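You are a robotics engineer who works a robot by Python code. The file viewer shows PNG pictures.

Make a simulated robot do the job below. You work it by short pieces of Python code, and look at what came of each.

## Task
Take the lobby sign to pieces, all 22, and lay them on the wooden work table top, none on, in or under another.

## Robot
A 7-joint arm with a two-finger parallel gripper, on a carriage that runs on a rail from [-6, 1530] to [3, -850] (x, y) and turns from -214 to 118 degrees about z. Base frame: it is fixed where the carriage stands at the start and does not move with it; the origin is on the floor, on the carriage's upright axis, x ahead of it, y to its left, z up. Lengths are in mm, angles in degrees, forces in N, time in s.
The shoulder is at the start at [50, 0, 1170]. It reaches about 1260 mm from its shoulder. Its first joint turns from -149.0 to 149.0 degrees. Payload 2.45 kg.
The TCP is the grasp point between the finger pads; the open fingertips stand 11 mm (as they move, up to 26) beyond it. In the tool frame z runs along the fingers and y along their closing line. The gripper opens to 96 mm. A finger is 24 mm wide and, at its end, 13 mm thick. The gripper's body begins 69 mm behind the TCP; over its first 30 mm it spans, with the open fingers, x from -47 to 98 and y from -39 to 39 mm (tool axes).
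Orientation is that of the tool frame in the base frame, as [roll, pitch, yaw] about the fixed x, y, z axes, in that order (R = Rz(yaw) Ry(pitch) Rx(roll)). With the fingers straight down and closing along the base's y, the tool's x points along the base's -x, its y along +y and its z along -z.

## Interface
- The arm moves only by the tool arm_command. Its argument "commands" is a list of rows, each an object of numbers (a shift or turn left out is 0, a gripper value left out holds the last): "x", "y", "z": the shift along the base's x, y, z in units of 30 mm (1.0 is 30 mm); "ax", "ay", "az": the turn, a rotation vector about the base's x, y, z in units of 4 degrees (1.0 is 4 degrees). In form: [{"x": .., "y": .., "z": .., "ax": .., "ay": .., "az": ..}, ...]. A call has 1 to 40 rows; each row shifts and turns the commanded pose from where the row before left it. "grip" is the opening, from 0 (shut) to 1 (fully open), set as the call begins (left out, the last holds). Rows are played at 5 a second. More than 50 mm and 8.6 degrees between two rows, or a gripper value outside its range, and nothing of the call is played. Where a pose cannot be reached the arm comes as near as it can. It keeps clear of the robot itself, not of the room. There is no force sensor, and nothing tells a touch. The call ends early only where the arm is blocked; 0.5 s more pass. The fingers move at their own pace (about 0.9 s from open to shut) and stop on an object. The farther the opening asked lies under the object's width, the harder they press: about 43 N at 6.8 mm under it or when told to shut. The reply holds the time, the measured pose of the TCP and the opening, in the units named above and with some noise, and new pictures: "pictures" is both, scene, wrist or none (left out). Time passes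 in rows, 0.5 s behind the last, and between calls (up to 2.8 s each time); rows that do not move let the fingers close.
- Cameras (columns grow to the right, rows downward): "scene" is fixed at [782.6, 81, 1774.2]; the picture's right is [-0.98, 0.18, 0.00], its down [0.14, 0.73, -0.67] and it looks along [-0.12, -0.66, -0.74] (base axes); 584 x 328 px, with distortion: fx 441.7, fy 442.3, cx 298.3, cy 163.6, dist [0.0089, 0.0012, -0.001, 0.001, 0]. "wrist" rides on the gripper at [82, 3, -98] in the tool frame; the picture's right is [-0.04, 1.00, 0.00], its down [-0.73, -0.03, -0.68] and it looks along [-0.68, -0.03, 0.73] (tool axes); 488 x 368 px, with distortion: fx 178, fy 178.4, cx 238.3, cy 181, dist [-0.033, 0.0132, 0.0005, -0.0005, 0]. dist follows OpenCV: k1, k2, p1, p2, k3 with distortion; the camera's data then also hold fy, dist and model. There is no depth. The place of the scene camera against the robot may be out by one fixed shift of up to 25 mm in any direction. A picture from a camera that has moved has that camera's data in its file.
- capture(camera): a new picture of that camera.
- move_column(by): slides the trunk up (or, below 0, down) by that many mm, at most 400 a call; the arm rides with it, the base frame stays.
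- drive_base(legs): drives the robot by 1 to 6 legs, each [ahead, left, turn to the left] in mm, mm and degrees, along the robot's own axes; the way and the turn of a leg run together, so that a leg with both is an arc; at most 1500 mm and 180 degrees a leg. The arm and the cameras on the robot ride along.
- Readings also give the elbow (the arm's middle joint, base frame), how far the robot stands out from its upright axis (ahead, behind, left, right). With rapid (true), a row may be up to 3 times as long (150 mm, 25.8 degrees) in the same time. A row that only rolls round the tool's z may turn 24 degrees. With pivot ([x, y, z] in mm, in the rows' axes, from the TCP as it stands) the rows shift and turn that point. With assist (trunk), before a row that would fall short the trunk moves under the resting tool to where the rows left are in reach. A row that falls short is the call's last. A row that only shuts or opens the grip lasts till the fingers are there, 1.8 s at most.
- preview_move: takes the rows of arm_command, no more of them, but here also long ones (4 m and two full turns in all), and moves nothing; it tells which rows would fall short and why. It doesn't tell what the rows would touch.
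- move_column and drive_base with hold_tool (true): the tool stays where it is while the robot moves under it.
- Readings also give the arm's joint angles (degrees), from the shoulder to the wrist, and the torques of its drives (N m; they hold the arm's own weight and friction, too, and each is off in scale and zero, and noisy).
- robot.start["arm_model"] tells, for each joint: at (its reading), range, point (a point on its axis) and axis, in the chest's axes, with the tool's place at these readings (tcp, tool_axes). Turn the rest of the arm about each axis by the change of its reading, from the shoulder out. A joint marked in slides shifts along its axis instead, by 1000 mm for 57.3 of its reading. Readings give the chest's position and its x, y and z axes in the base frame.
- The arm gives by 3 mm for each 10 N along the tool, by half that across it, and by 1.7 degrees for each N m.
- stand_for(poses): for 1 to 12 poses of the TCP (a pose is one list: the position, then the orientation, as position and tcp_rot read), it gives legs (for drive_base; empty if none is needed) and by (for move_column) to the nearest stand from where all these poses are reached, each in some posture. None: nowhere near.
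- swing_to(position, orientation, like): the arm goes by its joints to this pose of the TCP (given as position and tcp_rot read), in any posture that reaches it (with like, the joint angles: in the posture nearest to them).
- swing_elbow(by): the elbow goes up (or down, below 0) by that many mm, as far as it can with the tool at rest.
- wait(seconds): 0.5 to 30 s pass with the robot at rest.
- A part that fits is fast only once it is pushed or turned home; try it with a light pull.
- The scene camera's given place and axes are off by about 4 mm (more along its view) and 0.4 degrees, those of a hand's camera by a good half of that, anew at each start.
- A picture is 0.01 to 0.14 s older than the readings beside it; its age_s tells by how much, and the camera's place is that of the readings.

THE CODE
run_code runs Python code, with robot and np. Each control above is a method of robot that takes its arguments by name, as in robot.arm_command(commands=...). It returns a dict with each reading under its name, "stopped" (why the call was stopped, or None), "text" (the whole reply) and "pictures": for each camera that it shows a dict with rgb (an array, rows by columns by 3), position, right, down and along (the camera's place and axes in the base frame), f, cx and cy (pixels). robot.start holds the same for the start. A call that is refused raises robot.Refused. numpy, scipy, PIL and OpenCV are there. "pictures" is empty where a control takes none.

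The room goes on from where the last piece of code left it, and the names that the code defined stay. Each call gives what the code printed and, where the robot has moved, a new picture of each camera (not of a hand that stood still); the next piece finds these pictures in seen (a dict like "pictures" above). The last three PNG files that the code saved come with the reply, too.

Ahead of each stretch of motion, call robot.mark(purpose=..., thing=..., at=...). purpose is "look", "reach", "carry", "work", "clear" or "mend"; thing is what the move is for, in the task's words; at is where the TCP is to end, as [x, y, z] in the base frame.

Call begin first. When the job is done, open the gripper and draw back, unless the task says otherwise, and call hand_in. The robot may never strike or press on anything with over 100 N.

Request:
begin()

```text
The code runs in /workdir/runs/start0.
t: 0.0
position: [316.7, -691.2, 1218.1]
tcp_rot: [179.9, 0.0, -180.0]
grip_width: 95.9
joint angles: [68.9, 109.6, 9.9, 8.9, 0.0, -109.6, -68.9]
joint torques: [0.63, 24.68, 14.2, 10.05, -0.06, -0.03, -0.04]
elbow: [283.9, -602.5, 1400.5]
trunk travel left (down, up): [-675.0, 35.0]
robot x, y, heading: [3.9, 1.2, 0.1]
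stands out: [365.0, 218.0, 1740.0, 1061.0]
chest position: [1.5, -0.0, 1170.6]
chest axes: [[1.0, 0.0, 0.0], [0.0, 1.0, 0.0], [0.0, 0.0, 1.0]]
at 0 s; pictures: scene, wrist
```

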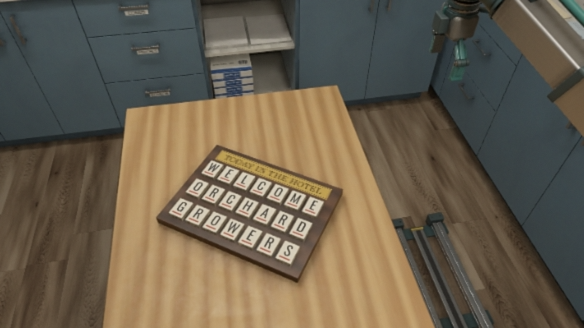

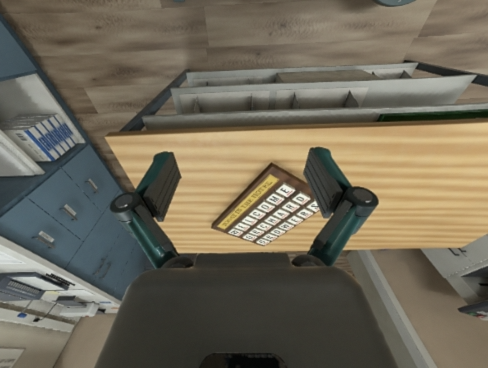

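```python
import numpy as np, cv2
from PIL import Image
s=robot.start
for k,v in s.items():
    if k=='pictures':
        for c,p in v.items():
            print(c,{a:(b if a!='rgb' else b.shape) for a,b in p.items()})
    else: print(k,v)
p=s['pictures']['scene']['rgb']
Image.fromarray(p[120:300,130:370]).resize((240*5,180*5),Image.LANCZOS).save('a.png')
Image.fromarray(s['pictures']['wrist']['rgb']).resize((488*3,368*3),Image.LANCZOS).save('b.png')
Image.fromarray(p).resize((584*2,328*2),Image.LANCZOS).save('c.png')
```

```text
stopped None
text t: 0.0
position: [316.7, -691.2, 1218.1]
tcp_rot: [179.9, 0.0, -180.0]
grip_width: 95.9
joint angles: [68.9, 109.6, 9.9, 8.9, 0.0, -109.6, -68.9]
joint torques: [0.63, 24.68, 14.2, 10.05, -0.06, -0.03, -0.04]
elbow: [283.9, -602.5, 1400.5]
trunk travel left (down, up): [-675.0, 35.0]
robot x, y, heading: [3.9, 1.2, 0.1]
stands out: [365.0, 218.0, 1740.0, 1061.0]
chest position: [1.5, -0.0, 1170.6]
chest axes: [[1.0, 0.0, 0.0], [0.0, 1.0, 0.0], [0.0, 0.0, 1.0]]
t 0.0
position [316.7, -691.2, 1218.1]
tcp_rot [179.9, 0.0, -180.0]
grip_width 95.9
joint angles [68.9, 109.6, 9.9, 8.9, 0.0, -109.6, -68.9]
joint torques [0.63, 24.68, 14.2, 10.05, -0.06, -0.03, -0.04]
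elbow [283.9, -602.5, 1400.5]
trunk travel left (down, up) [-675.0, 35.0]
robot x, y, heading [3.9, 1.2, 0.1]
stands out [365.0, 218.0, 1740.0, 1061.0]
chest position [1.5, -0.0, 1170.6]
chest axes [[1.0, 0.0, 0.0], [0.0, 1.0, 0.0], [0.0, 0.0, 1.0]]
scene {'position': array([ 782.6,   81. , 1774.2]), 'right': array([-0.9829,  0.1839,  0.    ]), 'down': array([ 0.1358,  0.7258, -0.6743]), 'along': array([-0.124 , -0.6628, -0.7384]), 'f': 441.7, 'cx': 298.3, 'cy': 163.6, 'fy': 442.3, 'dist': array([ 0.0089,  0.0012, -0.001 ,  0.001 ,  0.    ]), 'model': 'radial', 'age_s': 0.088, 'rgb': (328, 584, 3)}
wrist {'position': array([ 234. , -689.1, 1315.7]), 'right': array([ 3.910e-02,  9.992e-01, -8.000e-04]), 'down': array([ 0.7343, -0.0282,  0.6782]), 'along': array([ 0.6777, -0.0271, -0.7349]), 'f': 178.0, 'cx': 238.3, 'cy': 181.0, 'fy': 178.4, 'dist': array([-0.033 ,  0.0132,  0.0005, -0.0005,  0.    ]), 'model': 'radial', 'age_s': 0.036, 'rgb': (368, 488, 3)}
arm_model {'at': [68.9, 109.64, 9.89, 8.86, 0.0, -109.64, -68.89], 'range': [[-147.0, 147.0], [38.0, 138.0], [0.0, 17.0], [0.0, 17.0], [-164.0, 164.0], [-115.0, 115.0], [-172.0, 172.0]], 'point': [[50.0, 0.0, -130.0], [50.0, 0.0, 0.0], [223.9, -450.4, 172.3], [283.1, -603.9, 231.1], [283.1, -603.9, 231.1], [317.0, -691.8, 264.7], [317.0, -691.8, 199.7]], 'axis': [[0.0, 0.0, -1.0], [-0.9329, -0.3601, 0.0], [0.3391, -0.8786, 0.3362], [0.3391, -0.8786, 0.3362], [0.3391, -0.8786, 0.3362], [-0.9329, -0.3601, 0.0001], [0.0, -0.0001, -1.0]], 'slides': [False, False, True, True, False, False, False], 'tcp': [317.0, -691.8, 48.1], 'tool_axes': [[-1.0, 0.0, 0.0], [0.0, 1.0, -0.0001], [0.0, -0.0001, -1.0]]}
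at 0 s; pictures: a.png, b.png, c.png
```

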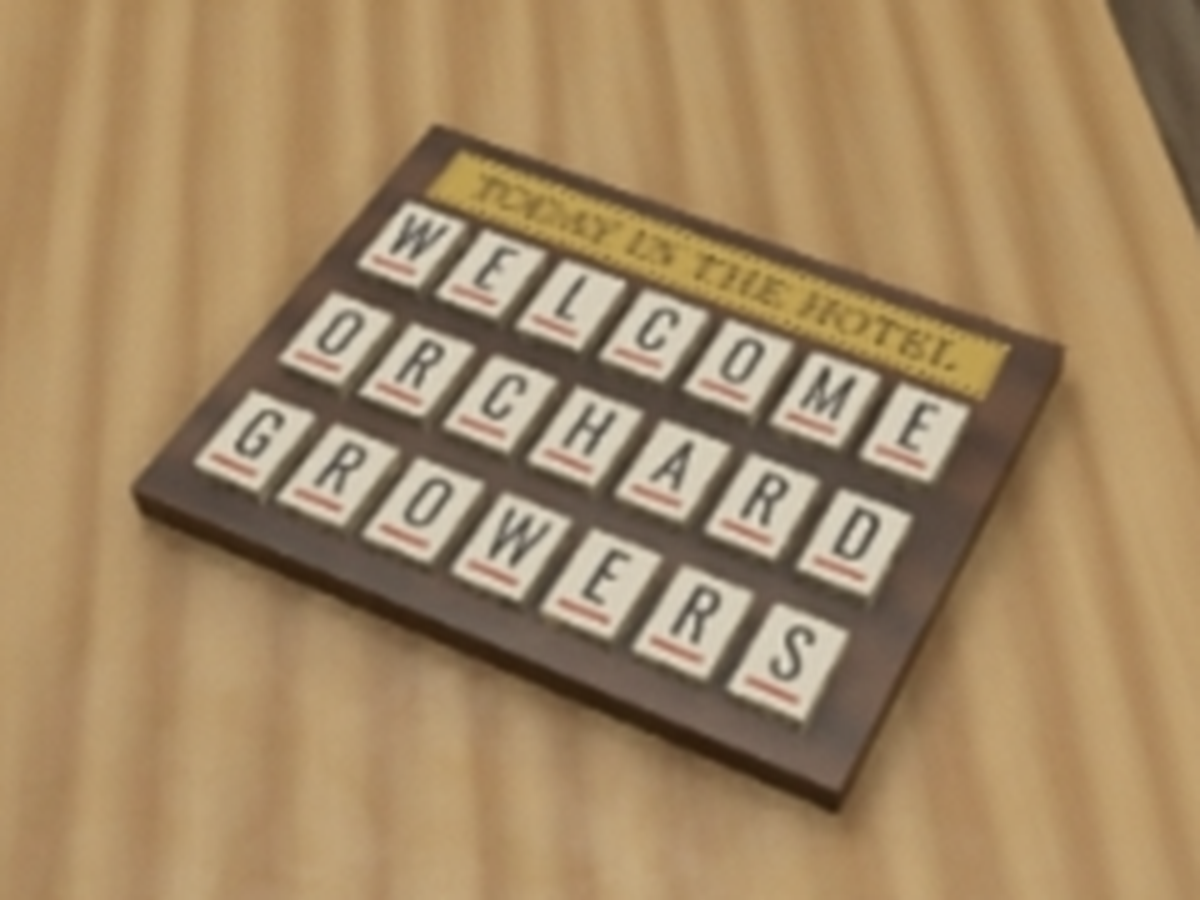

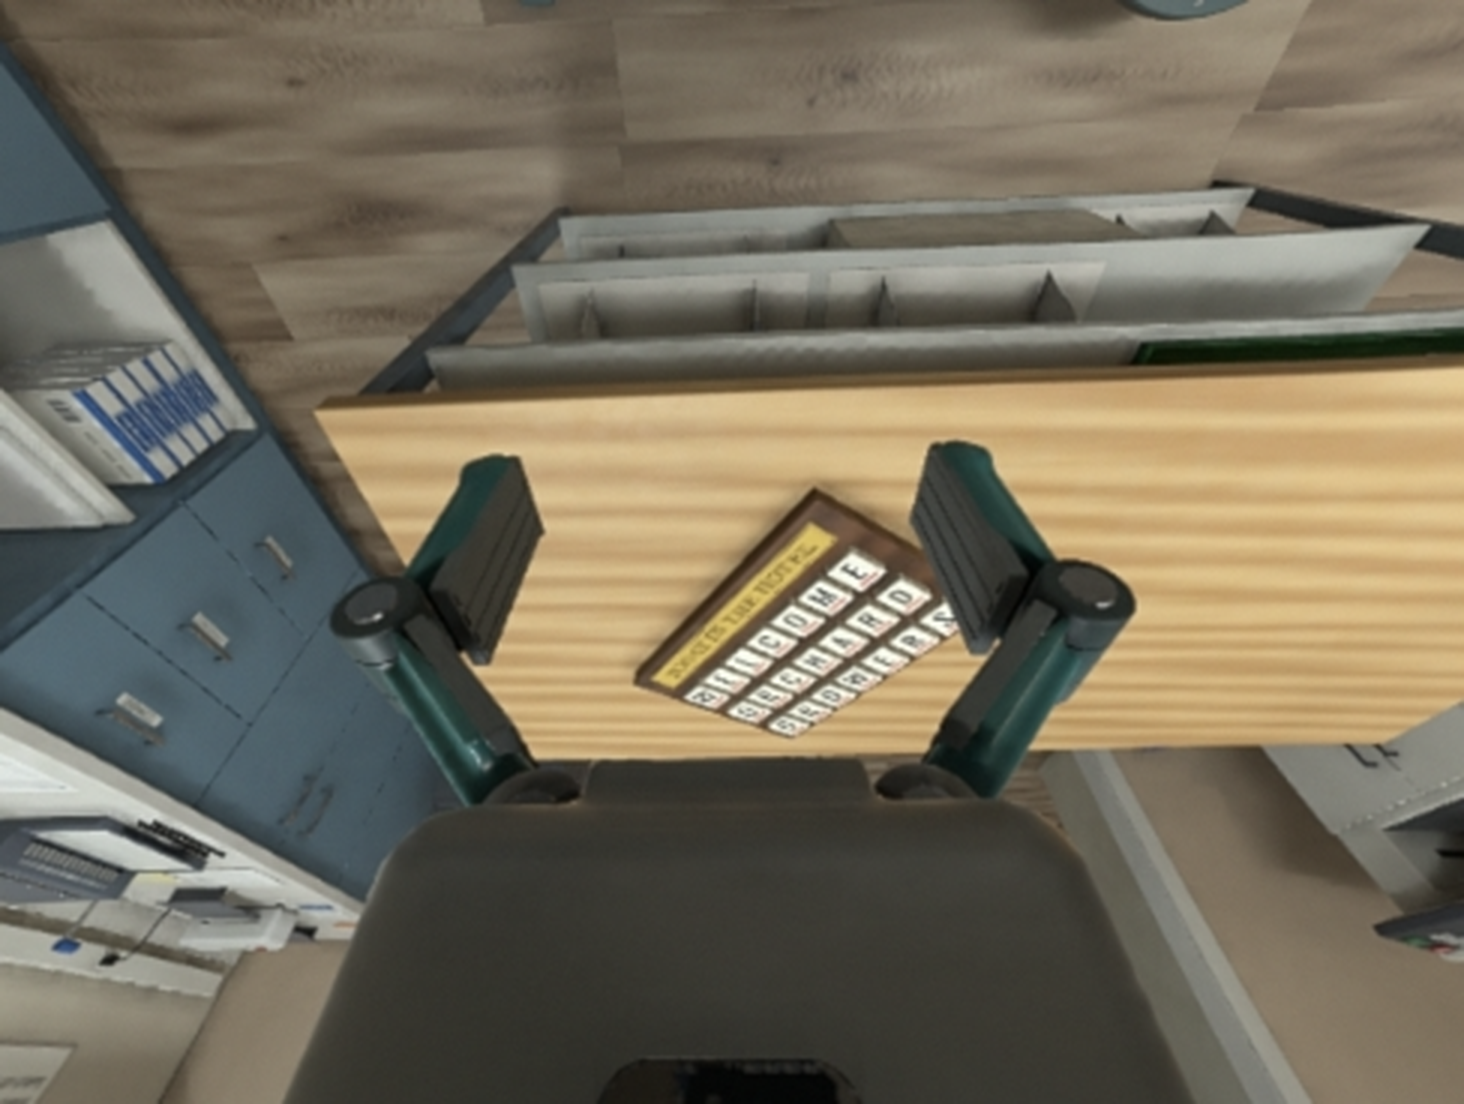

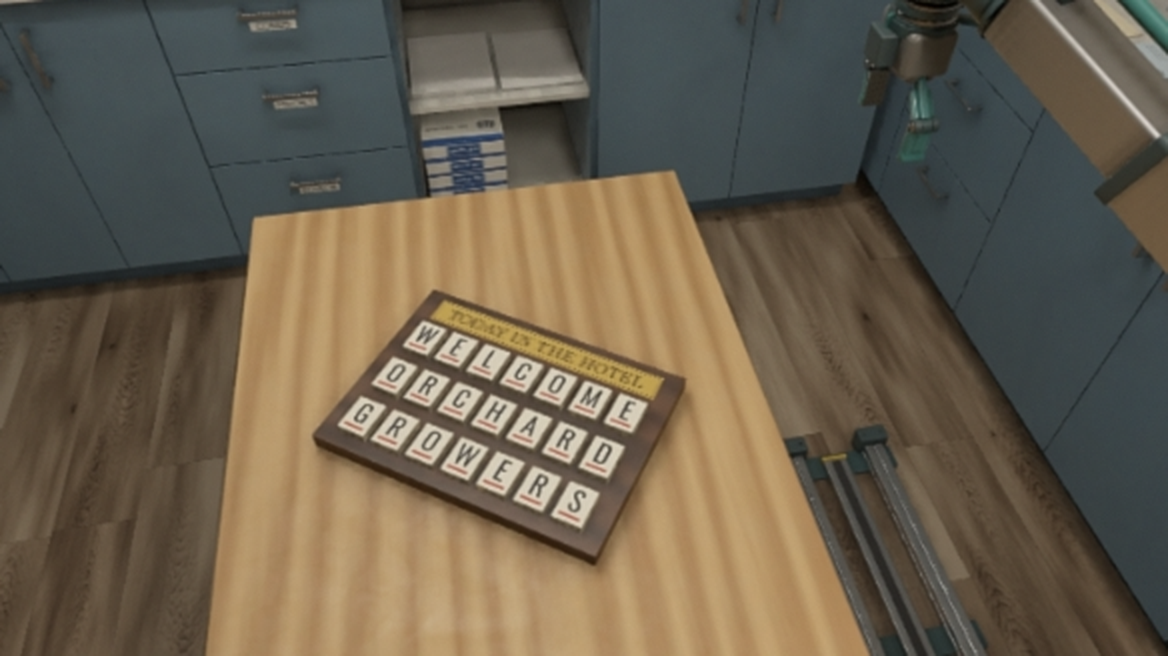

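```python
from scipy.spatial.transform import Rotation as Rot
def K(p): return np.array([[p['f'],0,p['cx']],[0,p.get('fy',p['f']),p['cy']],[0,0,1.]])
def Rm(p): return np.array([p['right'],p['down'],p['along']]).T
def ray(p,uv):
    uv=np.array(uv,float).reshape(-1,1,2)
    n=cv2.undistortPointsIter(uv,K(p),np.array(p['dist'],float),None,None,(3,50,1e-9)).reshape(-1,2)
    d=np.c_[n,np.ones(len(n))]@Rm(p).T
    return d/np.linalg.norm(d,axis=1)[:,None]
def onz(p,uv,z):
    d=ray(p,uv);o=np.array(p['position'])
    return o+d*((z-o[2])/d[:,2])[:,None]
def proj(p,X):
    X=np.array(X,float).reshape(-1,3)
    c=(X-p['position'])@Rm(p)
    uv,_=cv2.projectPoints(c.reshape(-1,1,3),np.zeros(3),np.zeros(3),K(p),np.array(p['dist'],float))
    return uv.reshape(-1,2)
def tri(obs):
    A=np.zeros((3,3));b=np.zeros(3)
    for p,uv in obs:
        d=ray(p,uv)[0];M=np.eye(3)-np.outer(d,d);A+=M;b+=M@p['position']
    X=np.linalg.solve(A,b)
    return X,[round(float(np.linalg.norm(np.cross(X-p['position'],ray(p,uv)[0]))),1) for p,uv in obs]
S0=s['pictures']['scene'];W0=s['pictures']['wrist']
def sc(u,v): return (130+(u+.5)/5-.5,120+(v+.5)/5-.5)
def wr(u,v): return ((u+.5)/3-.5,(v+.5)/3-.5)
pairs={'table corner':((675/2,170/2),wr(316,410)),
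'board TR':(sc(1063,346),wr(816,492)),
'board TL':(sc(437,124),wr(637,682)),
'plate TR':(sc(1010,346),wr(810,522)),
'plate BR':(sc(984,400),wr(838,539)),
'E':(sc(918,428),wr(855,571)),
'D':(sc(857,537),wr(903,596)),
'M':(sc(826,395),wr(822,599)),
'W':(sc(418,240),wr(705,695)),
'O':(sc(338,335),wr(748,710)),
'G':(sc(256,437),wr(788,725)),
}
for k,(a,b) in pairs.items(): print(k,tri([(S0,a),(W0,b)]))
```

```text
table corner (array([  445.58676768, -1045.25086546,   887.24381113]), [9.6, 9.6])
board TR (array([ 545.54396792, -601.39783975,  902.25870905]), [5.6, 5.6])
board TL (array([ 847.27733935, -814.73830575,  911.17035581]), [7.1, 7.1])
plate TR (array([ 574.90013365, -603.87960894,  909.08341044]), [8.3, 8.3])
plate BR (array([ 596.57629484, -573.00542484,  910.23224475]), [9.5, 9.5])
E (array([ 633.56411606, -553.4154806 ,  921.03463164]), [8.6, 8.6])
D (array([ 674.44951363, -495.62316843,  922.06192378]), [8.1, 8.1])
M (array([ 674.03710543, -583.14621127,  921.47469401]), [10.2, 10.2])
W (array([ 862.73538163, -722.63750045,  921.65519253]), [9.1, 9.1])
O (array([ 905.86389554, -665.25591067,  920.91322974]), [8.5, 8.5])
G (array([ 946.88243031, -607.21562315,  922.41194442]), [8.8, 8.8])
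at 0 s; pictures: none, as the robot has not moved
```

```python
print(onz(S0,[(675/2,170/2),(253/2,216/2),(207/2,655/2),(868/2,655/2)],890).round())
print(onz(W0,[wr(316,410),wr(1463,364),wr(1385,742),wr(1463,700),wr(560,757)],890).round())
print(onz(S0,[sc(437,124),sc(1063,346),sc(841,794),sc(131,489)],908).round())
print(onz(S0,[sc(785,602),sc(850,627),sc(806,722),sc(730,692)],921).round(1))
print(onz(S0,[sc(843,492),sc(913,515),sc(871,596),sc(798,570)],921).round(1))
def pose(p,yaw): return list(p)+[180,0,yaw]
print(robot.stand_for(poses=[pose([633,-553,915],143.5),pose([862,-722,915],143.5),pose([947,-607,915],143.5),pose([715,-437,915],143.5),pose([600,-200,900],143.5),pose([1000,-200,900],143.5)]))
```

```text
[[  446. -1027.   890.]
 [ 1109. -1035.   890.]
 [ 1104.  -344.   890.]
 [  447.  -221.   890.]]
[[  450. -1055.   890.]
 [  446.   -74.   890.]
 [ 1122.   407.   890.]
 [  987.   406.   890.]
 [ 1117.  -994.   890.]]
[[ 845. -808.  908.]
 [ 544. -592.  908.]
 [ 700. -369.  908.]
 [1004. -588.  908.]]
[[ 708.3 -460.2  921. ]
 [ 681.8 -441.9  921. ]
 [ 709.5 -398.6  921. ]
 [ 739.6 -419.2  921. ]]
[[ 671.4 -514.8  921. ]
 [ 641.7 -496.   921. ]
 [ 669.5 -456.2  921. ]
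 [ 699.6 -475.9  921. ]]
{'stopped': None, 'text': 'legs: [[1.3, -371.5, 0.0]]\nby: 0.0', 'legs': [[1.3, -371.5, 0.0]], 'by': 0.0, 'pictures': {}}
at 0 s; pictures: scene, wrist
```

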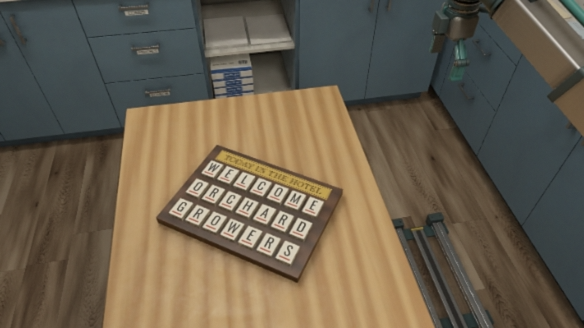

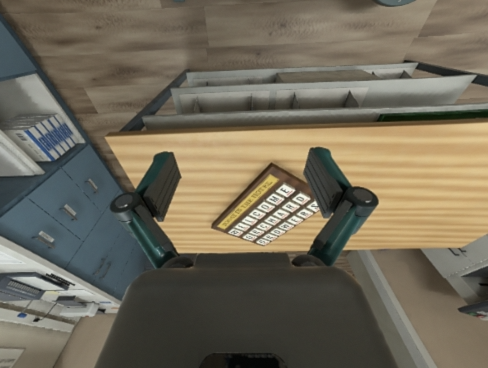

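```python
LOG=[]
def Rof(r): return Rot.from_euler('xyz',r['tcp_rot'],degrees=True)
def Ryaw(y): return Rot.from_euler('xyz',[180,0,y],degrees=True)
cmdP=np.array(s['position'],float); cmdR=Ryaw(180)
def rows_from(P,Rs=None):
    rows=[];p=cmdP.copy();R=cmdR
    for i,q in enumerate(P):
        d=(np.array(q)-p)/30;p=np.array(q,float)
        row={'x':float(d[0]),'y':float(d[1]),'z':float(d[2])}
        if Rs is not None:
            w=np.degrees((Rs[i]*R.inv()).as_rotvec())/4;R=Rs[i]
            row.update(ax=float(w[0]),ay=float(w[1]),az=float(w[2]))
        rows.append(row)
    return rows
def play(P,Rs=None,grip=None,pictures=None):
    global cmdP,cmdR
    kw={}
    if grip is not None: kw['grip']=float(grip)
    if pictures: kw['pictures']=pictures
    r=robot.arm_command(commands=rows_from(P,Rs),**kw)
    cmdP=np.array(P[-1],float)
    if Rs is not None: cmdR=Rs[-1]
    LOG.append(r)
    return r
def line(p1,R1=None,step=42):
    p1=np.array(p1,float);L=np.linalg.norm(p1-cmdP)
    w=(R1*cmdR.inv()).as_rotvec() if R1 is not None else np.zeros(3)
    n=max(2,int(np.ceil(max(L/step,np.degrees(np.linalg.norm(w))/7)))+2)
    v=np.minimum(np.minimum(np.arange(n)+.7,np.arange(n)[::-1]+.7),2.4);t=np.cumsum(v)/v.sum()
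    return [cmdP+(p1-cmdP)*a for a in t],[Rot.from_rotvec(w*a)*cmdR for a in t]
def brief(r): print(r['stopped'],'t',r['t'],r['position'],r['tcp_rot'],'w',r['grip_width'],'tq',r['joint torques'])
tgt=[690,-440,1060]
P,Rs=line(tgt,Ryaw(143.8))
print(robot.preview_move(commands=rows_from(P,Rs))['text'])
robot.mark(purpose='reach',thing='letter tile S of the lobby sign',at=tgt)
r=play(P,Rs,grip=59/96,pictures='both');brief(r)
r1=r
r=robot.drive_base(legs=[[1.4,-400,0]],hold_tool=True);print(r['text'])
```

```text
every row is in reach
None t 3.4 [690.1, -441.1, 1059.5] [-179.9, 0.2, 143.7] w 58.7 tq [-0.26, 24.31, 5.74, 4.15, 0.17, 0.11, -0.01]
t: 11.9
position: [690.8, -442.6, 1059.1]
tcp_rot: [180.0, 0.2, 143.5]
grip_width: 58.7
joint angles: [3.6, 99.4, 5.8, 5.0, -0.2, -99.3, 32.6]
joint torques: [0.34, 20.16, 7.17, 4.24, -0.03, 0.06, 0.07]
elbow: [591.0, -432.2, 1261.4]
trunk travel left (down, up): [-675.0, 35.0]
robot x, y, heading: [-0.5, -399.4, -0.3]
stands out: [736.0, 219.0, 2139.0, 663.0]
chest position: [0.6, -397.6, 1170.1]
chest axes: [[1.0, -0.0038, 0.0], [0.0038, 1.0, -0.0002], [0.0, 0.0002, 1.0]]
at 12 s; pictures: scene, wrist
```

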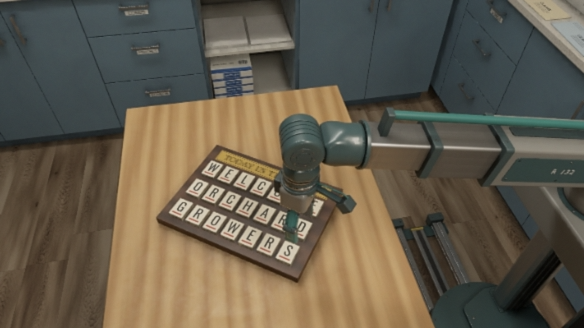

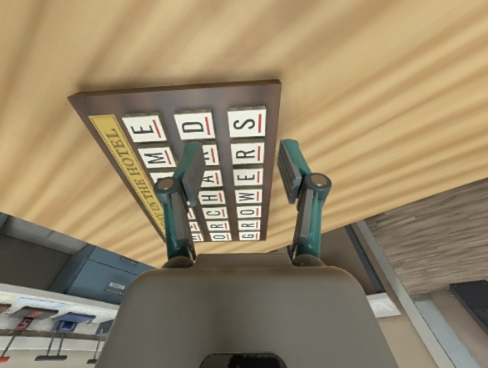

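```python
def cap(cam='wrist',n=4):
    rs=[robot.capture(camera=cam) for _ in range(n)]
    ps=[q['pictures'][cam] for q in rs]
    p=dict(ps[0]);p['rgb']=np.mean([q['rgb'].astype(float) for q in ps],0).round().astype(np.uint8)
    for k in('position','right','down','along'): p[k]=np.mean([q[k] for q in ps],0)
    if 'position' in rs[0]:
        p['tcp']=np.mean([q['position'] for q in rs],0);p['R']=Rot.from_euler('xyz',[q['tcp_rot'] for q in rs],degrees=True).mean();p['w']=np.mean([q['grip_width'] for q in rs])
    return p
def crop(p,box,z,name,pts=None,polys=None):
    x0,y0,x1,y1=box
    im=np.array(Image.fromarray(p['rgb'][y0:y1,x0:x1]).resize(((x1-x0)*z,(y1-y0)*z),Image.BICUBIC))
    f=lambda uv:(np.array(uv)-[x0,y0]+.5)*z-.5
    if pts is not None:
        for q in f(pts): cv2.circle(im,(int(round(q[0])),int(round(q[1]))),2,(255,0,255),-1)
    if polys is not None:
        for pl in polys: cv2.polylines(im,[(f(pl)*16).round().astype(np.int32)],True,(0,200,255),1,cv2.LINE_AA,4)
    Image.fromarray(im).save(name)
W1=cap();S1=cap('scene')
print({k:v for k,v in W1.items() if k!='rgb'})
crop(W1,(60,70,340,260),5,'a.png')
crop(S1,(150,130,370,290),6,'b.png')
```

```text
{'position': array([ 622.9, -390.3, 1158.6]), 'right': array([ 6.255e-01,  7.802e-01, -7.000e-04]), 'down': array([ 0.5711, -0.4573,  0.6817]), 'along': array([ 0.5315, -0.4268, -0.7316]), 'f': 178.0, 'cx': 238.3, 'cy': 181.0, 'fy': 178.4, 'dist': array([-0.033 ,  0.0132,  0.0005, -0.0005,  0.    ]), 'model': 'radial', 'age_s': 0.036}
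at 12 s; pictures: a.png, b.png
```

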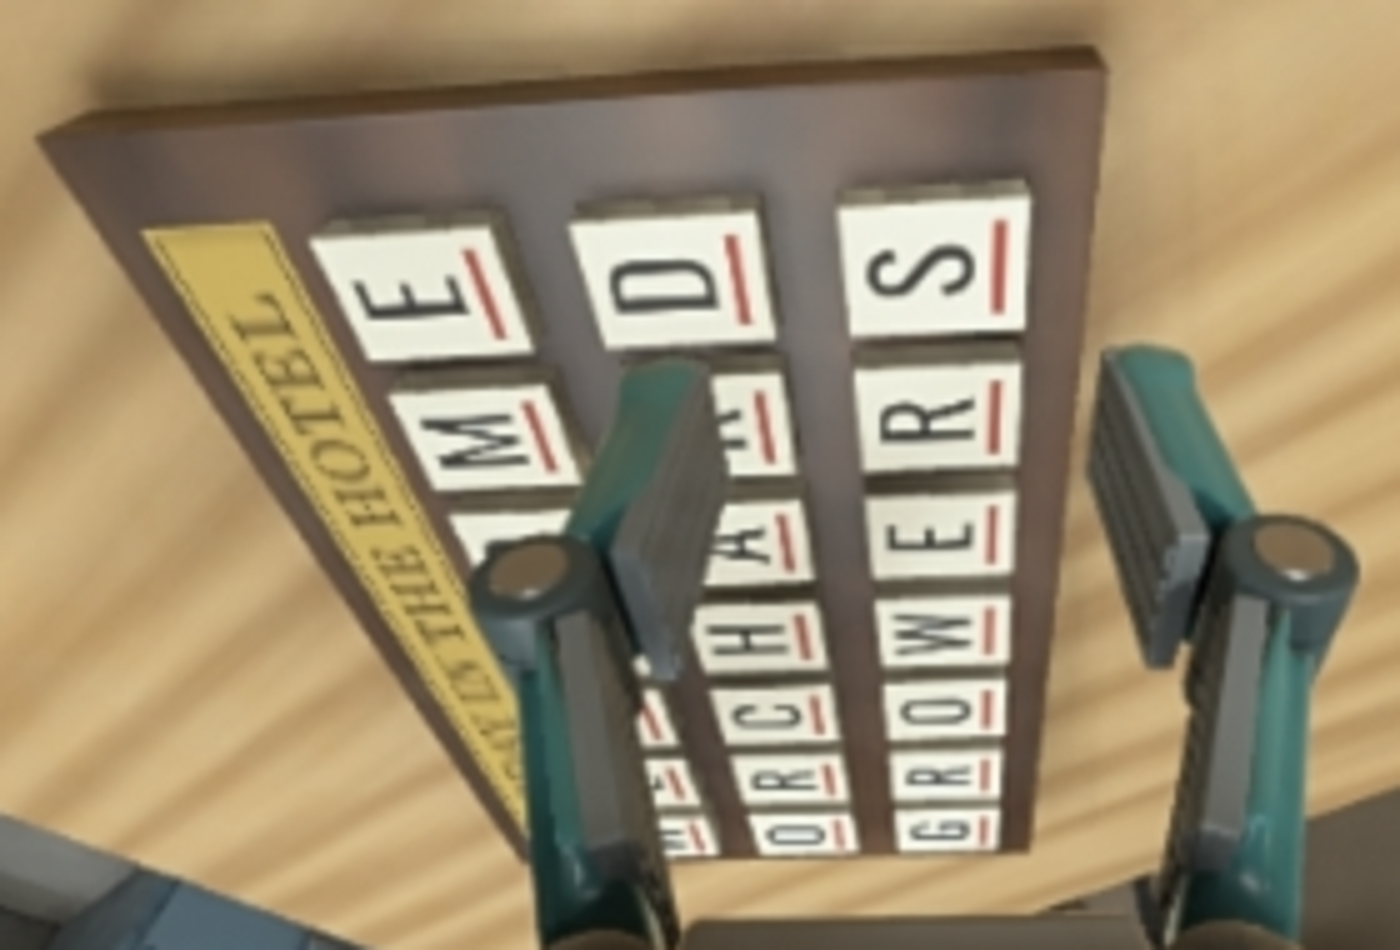

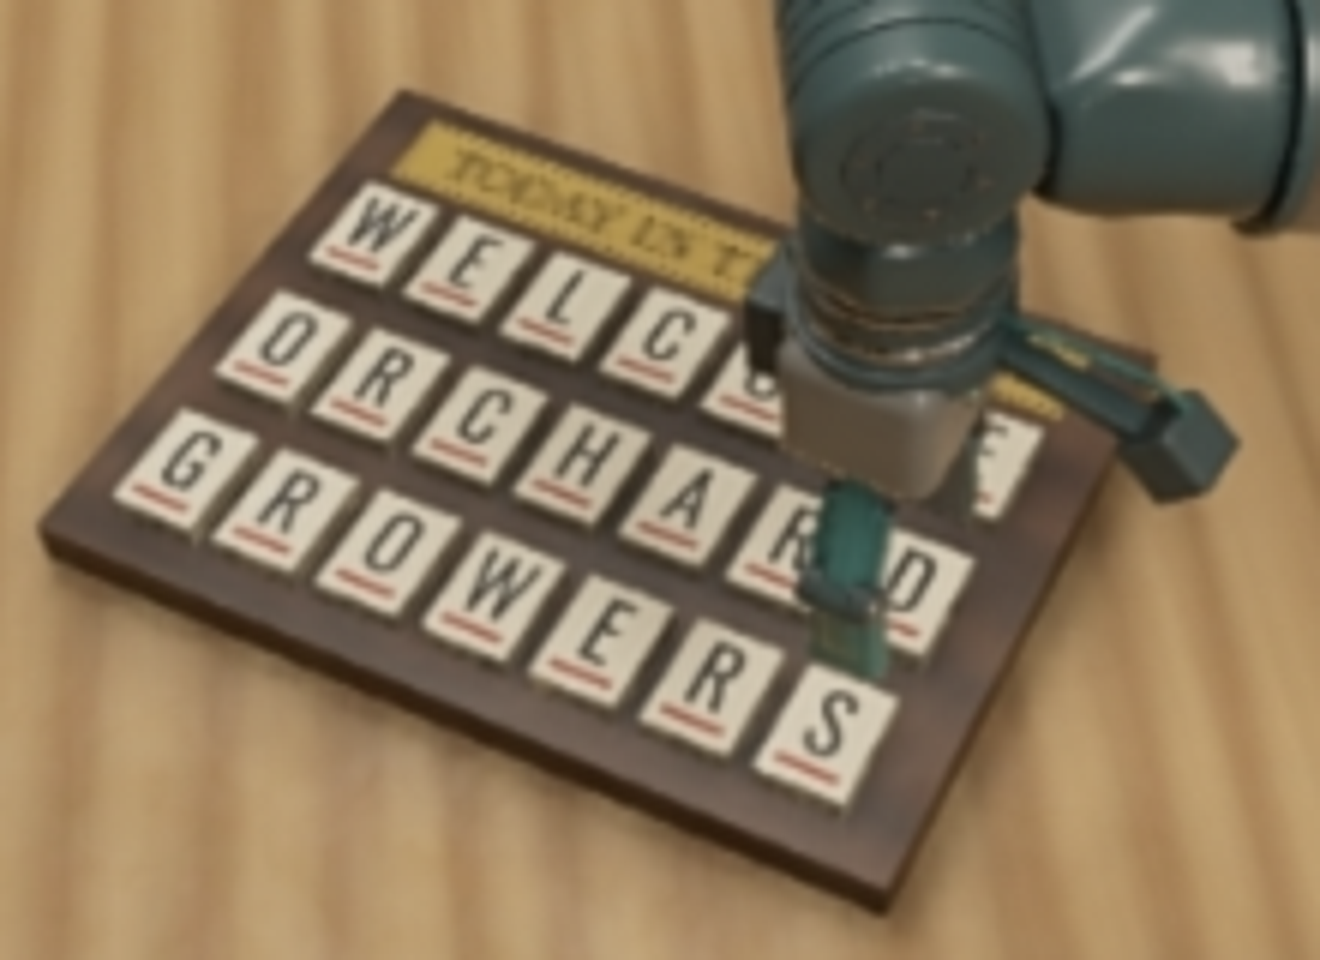

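```python
from scipy.optimize import least_squares
from scipy.ndimage import map_coordinates
def w1(u,v): return (60+(u+.5)/5-.5,70+(v+.5)/5-.5)
cs={'S':[(837,207),(1030,194),(1025,330),(851,339)],'D':[(569,224),(757,209),(777,341),(605,349)],'E':[(308,238),(488,226),(533,352),(368,360)],'G':[(893,808),(1001,806),(1000,849),(897,851)]}
for k,c in cs.items():
    X=onz(W1,[w1(*q) for q in c],921);print(k,X[:,:2].round(1).tolist(),X.mean(0).round(1),np.linalg.norm(X-np.roll(X,1,0),axis=1).round(1))
for k,a,b,c in [('TR',w1(37,137),wr(816,492),sc(1063,346)),('plate TR',w1(141,231),wr(810,522),sc(1010,346)),('plateBR',w1(272,222),wr(838,539),sc(984,400)),('E',w1(412,298),wr(855,571),sc(918,428)),('D',w1(665,285),wr(903,596),sc(857,537)),('G',w1(940,830),wr(788,725),sc(256,437))]:
    print(k,tri([(W1,a),(W0,b)]),tri([(W1,a),(S0,c)]))
print(r1['pictures']['wrist']['position'],r1['position'])
print(robot.capture(camera='wrist').keys())
```

```text
S [[686.1, -460.6], [715.5, -418.3], [748.4, -441.3], [718.5, -483.4]] [ 717.2 -450.9  921. ] [39.6 51.6 40.1 51.6]
D [[643.7, -520.5], [673.1, -477.7], [705.2, -501.0], [674.6, -543.3]] [ 674.2 -510.6  921. ] [38.4 51.8 39.7 52.1]
E [[600.3, -580.0], [630.0, -538.2], [661.5, -561.1], [631.1, -602.8]] [ 630.7 -570.5  921. ] [38.4 51.3 38.9 51.6]
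G [[927.8, -635.3], [959.9, -592.5], [994.6, -616.4], [962.1, -660.1]] [ 961.1 -626.1  921. ] [42.3 53.5 42.2 54.4]
TR (array([ 540.61254719, -609.22544858,  917.97093617]), [2.1, 2.1]) (array([ 597.44275209, -450.48629413, 1091.51400309]), [3.2, 3.2])
plate TR (array([ 570.42026728, -611.79513395,  923.45879237]), [0.0, 0.0]) (array([ 608.18697169, -465.74754884, 1076.88417514]), [3.5, 3.5])
plateBR (array([ 592.55639811, -581.85793265,  923.72566237]), [0.8, 0.8]) (array([ 609.9265406 , -492.51429611, 1019.58138896]), [9.5, 9.5])
E (array([ 628.08696175, -562.85862254,  934.89714747]), [0.1, 0.1]) (array([ 629.54538437, -544.7902214 ,  940.18230546]), [11.3, 11.3])
D (array([ 668.98752761, -506.02708748,  934.78574505]), [0.5, 0.5]) (array([ 670.645863  , -510.50390111,  905.85489718]), [10.4, 10.4])
G (array([ 937.99053188, -614.6048209 ,  935.24371954]), [0.6, 0.6]) (array([ 940.99080652, -606.67056354,  928.19341075]), [11.3, 11.3])
[ 625.3 -389.7 1157.8] [690.1, -441.1, 1059.5]
dict_keys(['stopped', 'text', 'taken', 'pictures'])
at 12 s; pictures: none, as the robot has not moved
```

```python
crop(W1,(150,130,220,215),14,'a.png')
crop(W1,(265,130,335,215),14,'b.png')
crop(W1,(160,95,280,150),12,'c.png')
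# wrist camera in tool frame
def camtool(p,tcp,R):
    Mi=R.as_matrix().T
    q=dict(p);q['position']=Mi@(p['position']-np.array(tcp))
    for k in('right','down','along'): q[k]=Mi@p[k]
    return q
CT=camtool(r1['pictures']['wrist'],r1['position'],Rof(r1));CT0=camtool(W0,s['position'],Rof(s))
for c in(CT,CT0): print([c[k].round(4) for k in('position','right','down','along')])
for z in (18,22,26): print(z,proj(CT,[[12,-29.35,z],[-12,-29.35,z],[12,29.35,z],[-12,29.35,z]]).round(1).tolist())
print(proj(CT0,[[12,-48,11],[-12,-48,11],[12,48,11],[-12,48,11]]).round(1).tolist())
```

```text
[array([ 82.31  ,   2.8902, -98.5931]), array([-0.0412,  0.9991,  0.0011]), array([-0.735 , -0.0296, -0.6775]), array([-0.6769, -0.0287,  0.7355])]
[array([ 82.7   ,   2.2703, -97.5962]), array([-0.0391,  0.9992,  0.0025]), array([-0.7343, -0.027 , -0.6782]), array([-0.6777, -0.0284,  0.7349])]
18 [[199.7, 146.1], [205.0, 170.7], [277.7, 143.3], [274.6, 168.5]]
22 [[200.5, 143.3], [205.6, 167.7], [276.9, 140.6], [273.9, 165.6]]
26 [[201.3, 140.7], [206.3, 164.9], [276.0, 138.0], [273.3, 162.7]]
[[173.5, 153.0], [181.8, 177.6], [306.5, 148.8], [300.0, 174.3]]
at 12 s; pictures: a.png, b.png, c.png
```

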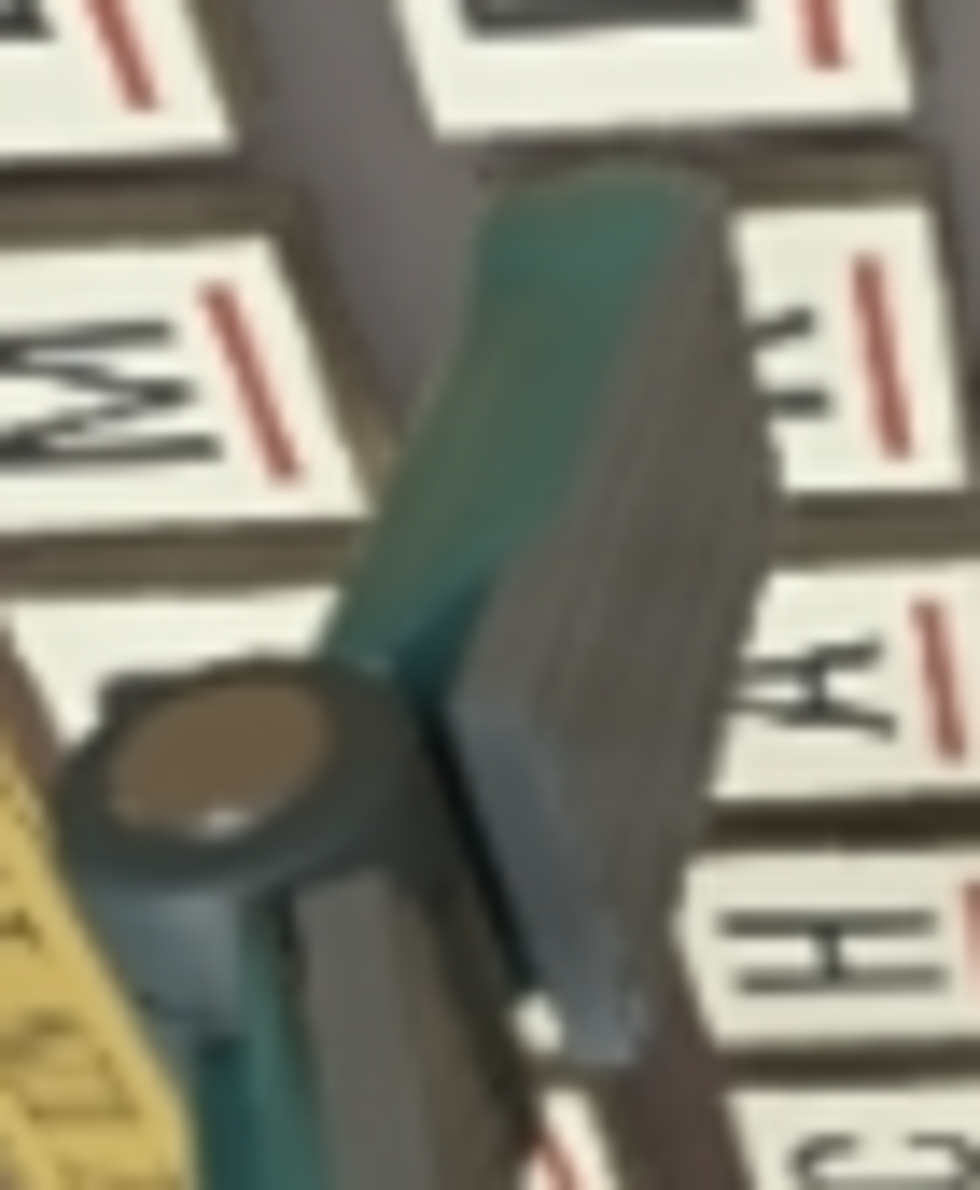

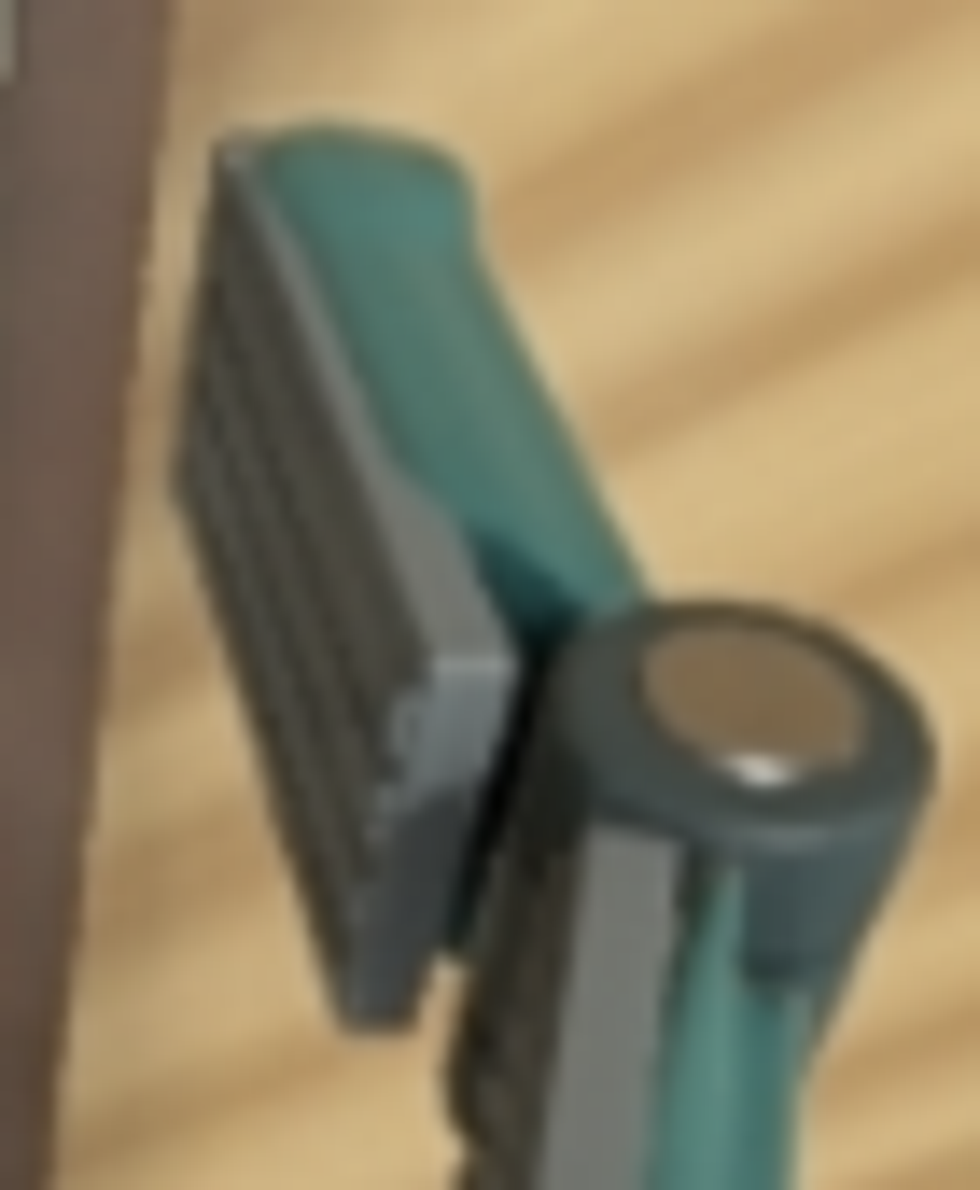

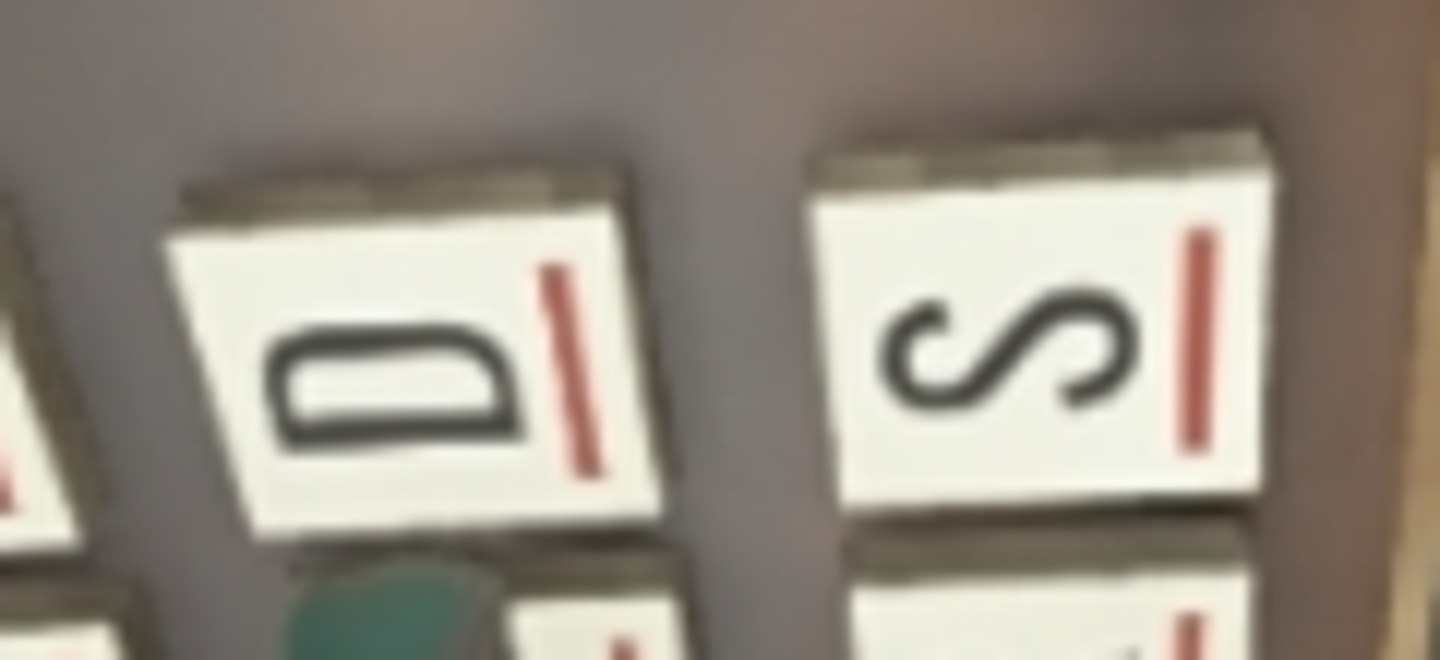

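```python
X=onz(W1,[w1(*q) for q in cs['S']],935);print(X.mean(0))
cmdP=np.array([690,-441.5,1060.]) 
tgt=X.mean(0)+[-0.9,-1.2,0];tgt[2]=985
robot.mark(purpose='reach',thing='letter tile S of the lobby sign',at=tgt.tolist())
P,Rs=line(tgt,Ryaw(144.3))
r=play(P,Rs,pictures='wrist');brief(r);print(cmdP)
r2=r
W2=cap();print(W2['position'],r['pictures']['wrist']['position'])
crop(W2,(60,60,380,260),4,'a.png')
```

```text
[ 711.59938552 -447.31979254  935.        ]
None t 13.2 [710.4, -449.7, 983.8] [-179.9, 0.2, 144.1] w 58.7 tq [1.05, 20.67, 1.5, 0.83, -0.02, 0.11, -0.15]
[ 710.69938552 -448.51979254  985.        ]
[ 644.5 -399.4 1082.7] [ 644.5 -399.4 1082.7]
at 13 s; pictures: scene, wrist, a.png
```

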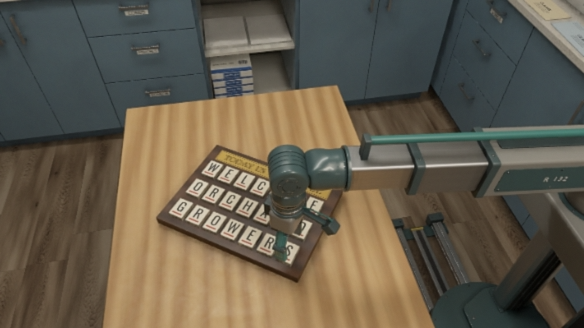

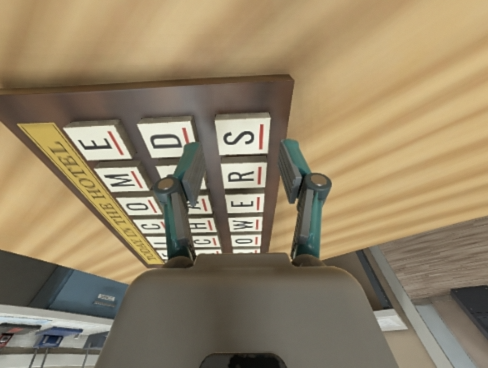

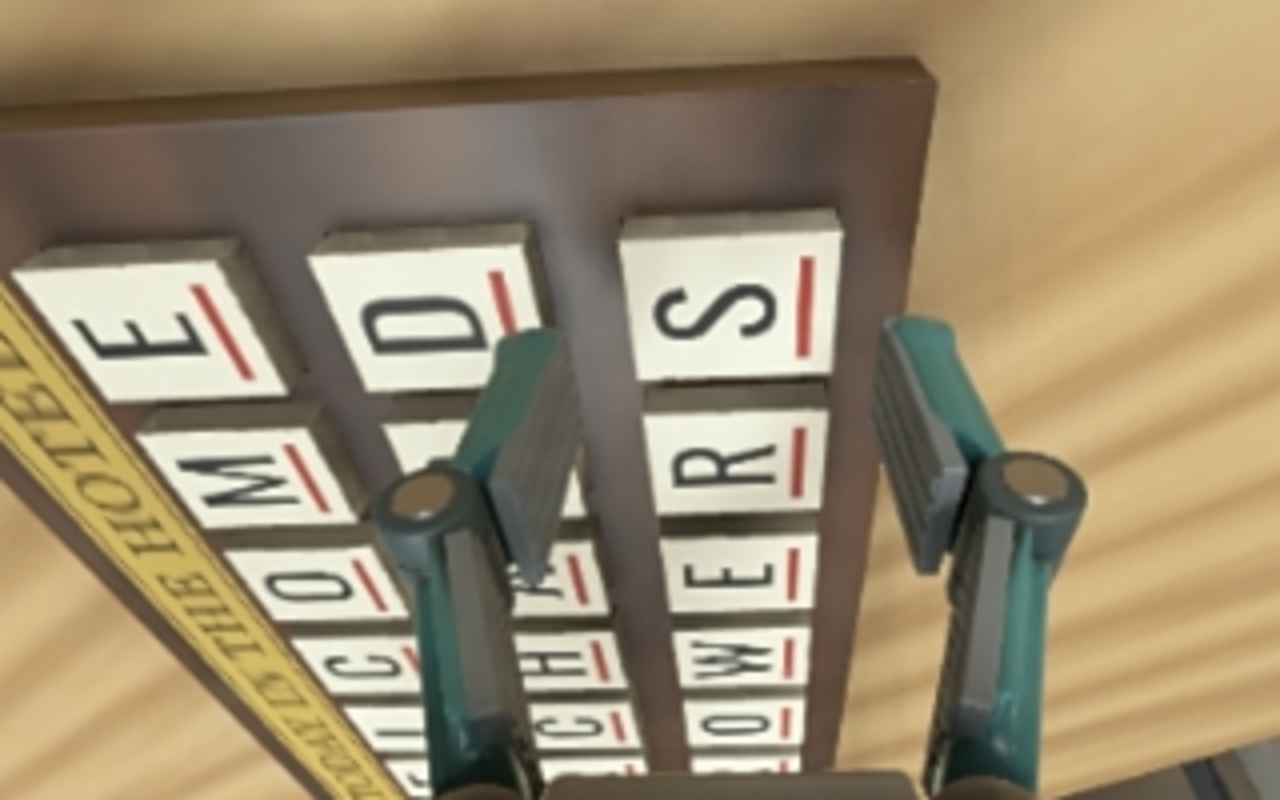

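```python
# g: cx,cy,ang(deg of reading dir),ztop,pu,pv,w,h
def axes(g):
    a=np.radians(g[2]);U=np.array([np.cos(a),np.sin(a),0]);V=np.array([np.sin(a),-np.cos(a),0]);return U,V
def B2W(g,u,v,dz=0):
    U,V=axes(g);u=np.asarray(u,float);v=np.asarray(v,float)
    return np.array([g[0],g[1],g[3]+dz])+u[...,None]*U+v[...,None]*V
def W2B(g,X):
    U,V=axes(g);d=np.array(X)-[g[0],g[1],g[3]];return np.stack([d@U,d@V,d[...,2]],-1)
def quad(g,i,j):
    u=(j-3)*g[4]+np.array([-1,1,1,-1])*g[6]/2;v=(i-1)*g[5]+np.array([-1,-1,1,1])*g[7]/2
    return B2W(g,u,v)
def adj(p,dt,dr):  # shift/turn in camera axes
    q=dict(p);M=Rm(p);q['position']=p['position']+M@dt
    M2=M@Rot.from_rotvec(np.radians(dr)).as_matrix()
    q['right'],q['down'],q['along']=M2.T;return q
def shiftcam(p,dt):
    q=dict(p);q['position']=p['position']+np.array(dt);return q
def edge_pts(p,Q,rng=2.5,ts=(.2,.35,.5,.65,.8),thr=45):
    "subpixel edges round a white quad with corners Q (3D); returns [(edge,t,uv)]"
    im=p['rgb'].astype(float)[...,2];out=[]
    c=proj(p,Q.mean(0))[0]
    for e in range(4):
        a,b=Q[e],Q[(e+1)%4]
        for t in ts:
            uv=proj(p,[a+(b-a)*t,a+(b-a)*(t+.02)]);d=uv[1]-uv[0];n=np.array([d[1],-d[0]]);n/=np.linalg.norm(n)
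            if n@(uv[0]-c)<0:n=-n
            sx=np.arange(-rng-1,rng+1.01,.125);pts=uv[0]+sx[:,None]*n
            if pts.min()<1 or pts[:,0].max()>im.shape[1]-2 or pts[:,1].max()>im.shape[0]-2: continue
            v=map_coordinates(im,[pts[:,1],pts[:,0]],order=1)
            gdt=v[:-8]-v[8:];k=np.argmax(gdt)
            if gdt[k]<thr*.7 or k==0 or k==len(gdt)-1 or v[max(k-4,0)]<150: continue
            hi=v[max(k-6,0):k+2].max();lo=v[k+7:k+15].min();m=(hi+lo)/2
            kk=[x for x in range(max(k-2,0),min(k+10,len(v)-1)) if v[x]>=m>v[x+1]]
            if not kk: continue
            x=kk[0];so=sx[x]+.125*(v[x]-m)/(v[x]-v[x+1])
            out.append((e,t,uv[0]+so*n,n))
    return out
def wmask(uv):
    x,y=uv
    return y>250 or (150<x<208 and y>139) or (274<x<336 and y>136)
def wmask0(uv):
    x,y=uv
    return y>250 or x>300
g=np.array([791.5,-586,144.3,935,48.3,69.3,37.3,48.5])
c=onz(W1,[w1(*q) for q in cs['S']],935).mean(0);U,V=axes(g);g[:2]=(c-3*g[4]*U-g[5]*V)[:2]
views=[W1,W2,r1['pictures']['wrist'],W0,S0]
def cams(x,views):
    out=[]
    for k,p in enumerate(views):
        e=x[14+6*k:20+6*k]
        out.append(adj(adj(p,x[8:11],x[11:14]),e[:3],e[3:]) if p['f']<200 else adj(p,e[:3],e[3:]))
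    return out
x=np.r_[g,np.zeros(6+6*len(views))]
# seed scene camera from letter centres
seed=[((0,0),sc(414,245)),((0,6),sc(916,433)),((2,6),sc(788,661)),((2,0),sc(255,441))]
f=lambda e:np.r_[np.concatenate([proj(adj(S0,e[:3],e[3:]),quad(g,*ij).mean(0))[0]-uv for ij,uv in seed]),e[:3]/15,e[3:]/.4]
x[-6:]=least_squares(f,np.zeros(6)).x
fing=[([12,-29.35,22.5],(201.3,142.8)),([-12,-29.35,22.5],(205.6,164.5)),([12,29.35,22.5],(280.1,139.9)),([-12,29.35,22.5],(276.8,163.8))]
CTm=dict(CT);CTm['position']=np.array([82.4,2.7,-98.2])
for k in('right','down','along'): CTm[k]=(CT[k]+CT0[k])/2
def collect(x,views,rng):
    obs=[]
    for k,p in enumerate(cams(x,views)):
        o=[]
        for i in range(3):
            for j in range(7):
                for e,t,uv,n in edge_pts(p,quad(x[:8],i,j),rng if k<3 else min(rng,1.2)):
                    if k<3 and wmask(uv): continue
                    if k==3 and wmask0(uv): continue
                    cu=np.array([-1,1,1,-1])/2;cv_=np.array([-1,-1,1,1])/2
                    o.append([i,j,cu[e]+(cu[(e+1)%4]-cu[e])*t,cv_[e]+(cv_[(e+1)%4]-cv_[e])*t,*uv,*n])
        obs.append(np.array(o))
    return obs
def res(x,views,obs,parts=False):
    g=x[:8];R=[]
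    for k,(p,o) in enumerate(zip(cams(x,views),obs)):
        X=B2W(g,(o[:,1]-3)*g[4]+o[:,2]*g[6],(o[:,0]-1)*g[5]+o[:,3]*g[7])
        R.append(((proj(p,X)-o[:,4:6])*o[:,6:8]).sum(1))
    if parts: return R
    R=[np.tanh(q/.5)*.5/.5 for q in R]
    pr=[x[8:11]/2,x[11:14]/.25]
    for k,p in enumerate(views):
        e=x[14+6*k:20+6*k];pr+=[e[:3]/(15 if p['f']>200 else (0.5 if k<2 else 1.5)),e[3:]/(.4 if p['f']>200 else .12)]
    c=adj(CTm,x[8:11],x[11:14]);d=proj(c,[a for a,b in fing])-np.array([b for a,b in fing])
    pr+=[[d[:,0].mean()/.3,d[:,1].mean()/2]]
    return np.concatenate(R+pr)
for rng in (2.5,2,1.5,1.2):
    obs=collect(x,views,rng);sol=least_squares(res,x,args=(views,obs));x=sol.x
    print(x[:8].round(2),x[8:14].round(2),[len(o) for o in obs],[np.median(abs(q)).round(2) for q in res(x,views,obs,True)])
print(x[14:].reshape(-1,6).round(2));print(np.sqrt(np.diag(np.linalg.inv(sol.jac.T@sol.jac)))[:14].round(2))
C=cams(x,views);g=x[:8].copy()
crop(C[1],(60,60,380,260),4,'a.png',polys=[proj(C[1],quad(g,i,j)) for i in range(3) for j in range(7)])
crop(C[4],(150,130,370,290),6,'b.png',polys=[proj(C[4],quad(g,i,j)) for i in range(3) for j in range(7)])
crop(C[0],(60,70,340,260),5,'c.png',polys=[proj(C[0],quad(g,i,j)) for i in range(3) for j in range(7)])
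```

```text
[ 786.31 -587.68  144.39  934.49   47.26   69.37   36.71   48.69] [-1.28  0.61  0.07  0.04  0.05 -0.06] [263, 202, 257, 367, 420] [np.float64(0.11), np.float64(0.12), np.float64(0.12), np.float64(0.12), np.float64(0.09)]
[ 786.37 -587.85  144.38  934.32   47.29   69.43   36.73   48.75] [-1.24  0.62  0.08  0.05  0.04 -0.07] [264, 203, 263, 371, 420] [np.float64(0.11), np.float64(0.12), np.float64(0.11), np.float64(0.13), np.float64(0.09)]
[ 786.36 -587.85  144.38  934.31   47.29   69.43   36.73   48.75] [-1.25  0.63  0.08  0.05  0.04 -0.07] [264, 203, 263, 371, 420] [np.float64(0.11), np.float64(0.12), np.float64(0.12), np.float64(0.13), np.float64(0.09)]
[ 786.38 -587.86  144.38  934.31   47.3    69.43   36.73   48.75] [-1.25  0.62  0.08  0.04  0.04 -0.07] [264, 203, 263, 371, 420] [np.float64(0.11), np.float64(0.12), np.float64(0.11), np.float64(0.13), np.float64(0.09)]
[[ 8.000e-02  1.000e-01  4.600e-01  3.000e-02  1.000e-02  4.000e-02]
 [ 3.000e-02 -1.000e-01 -2.900e-01  7.000e-02 -5.000e-02  1.000e-02]
 [-5.900e-01  1.300e-01 -1.200e+00 -1.000e-02  4.000e-02 -3.000e-02]
 [ 7.000e-02 -3.700e-01 -3.400e-01 -8.000e-02  2.000e-02 -3.000e-02]
 [-8.040e+00 -2.055e+01  4.680e+00  8.000e-02  2.500e-01 -1.600e-01]]
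[1.29 1.08 0.17 1.89 0.19 0.27 0.17 0.2  0.39 1.27 1.91 0.08 0.12 0.13]
at 13 s; pictures: a.png, b.png, c.png
```

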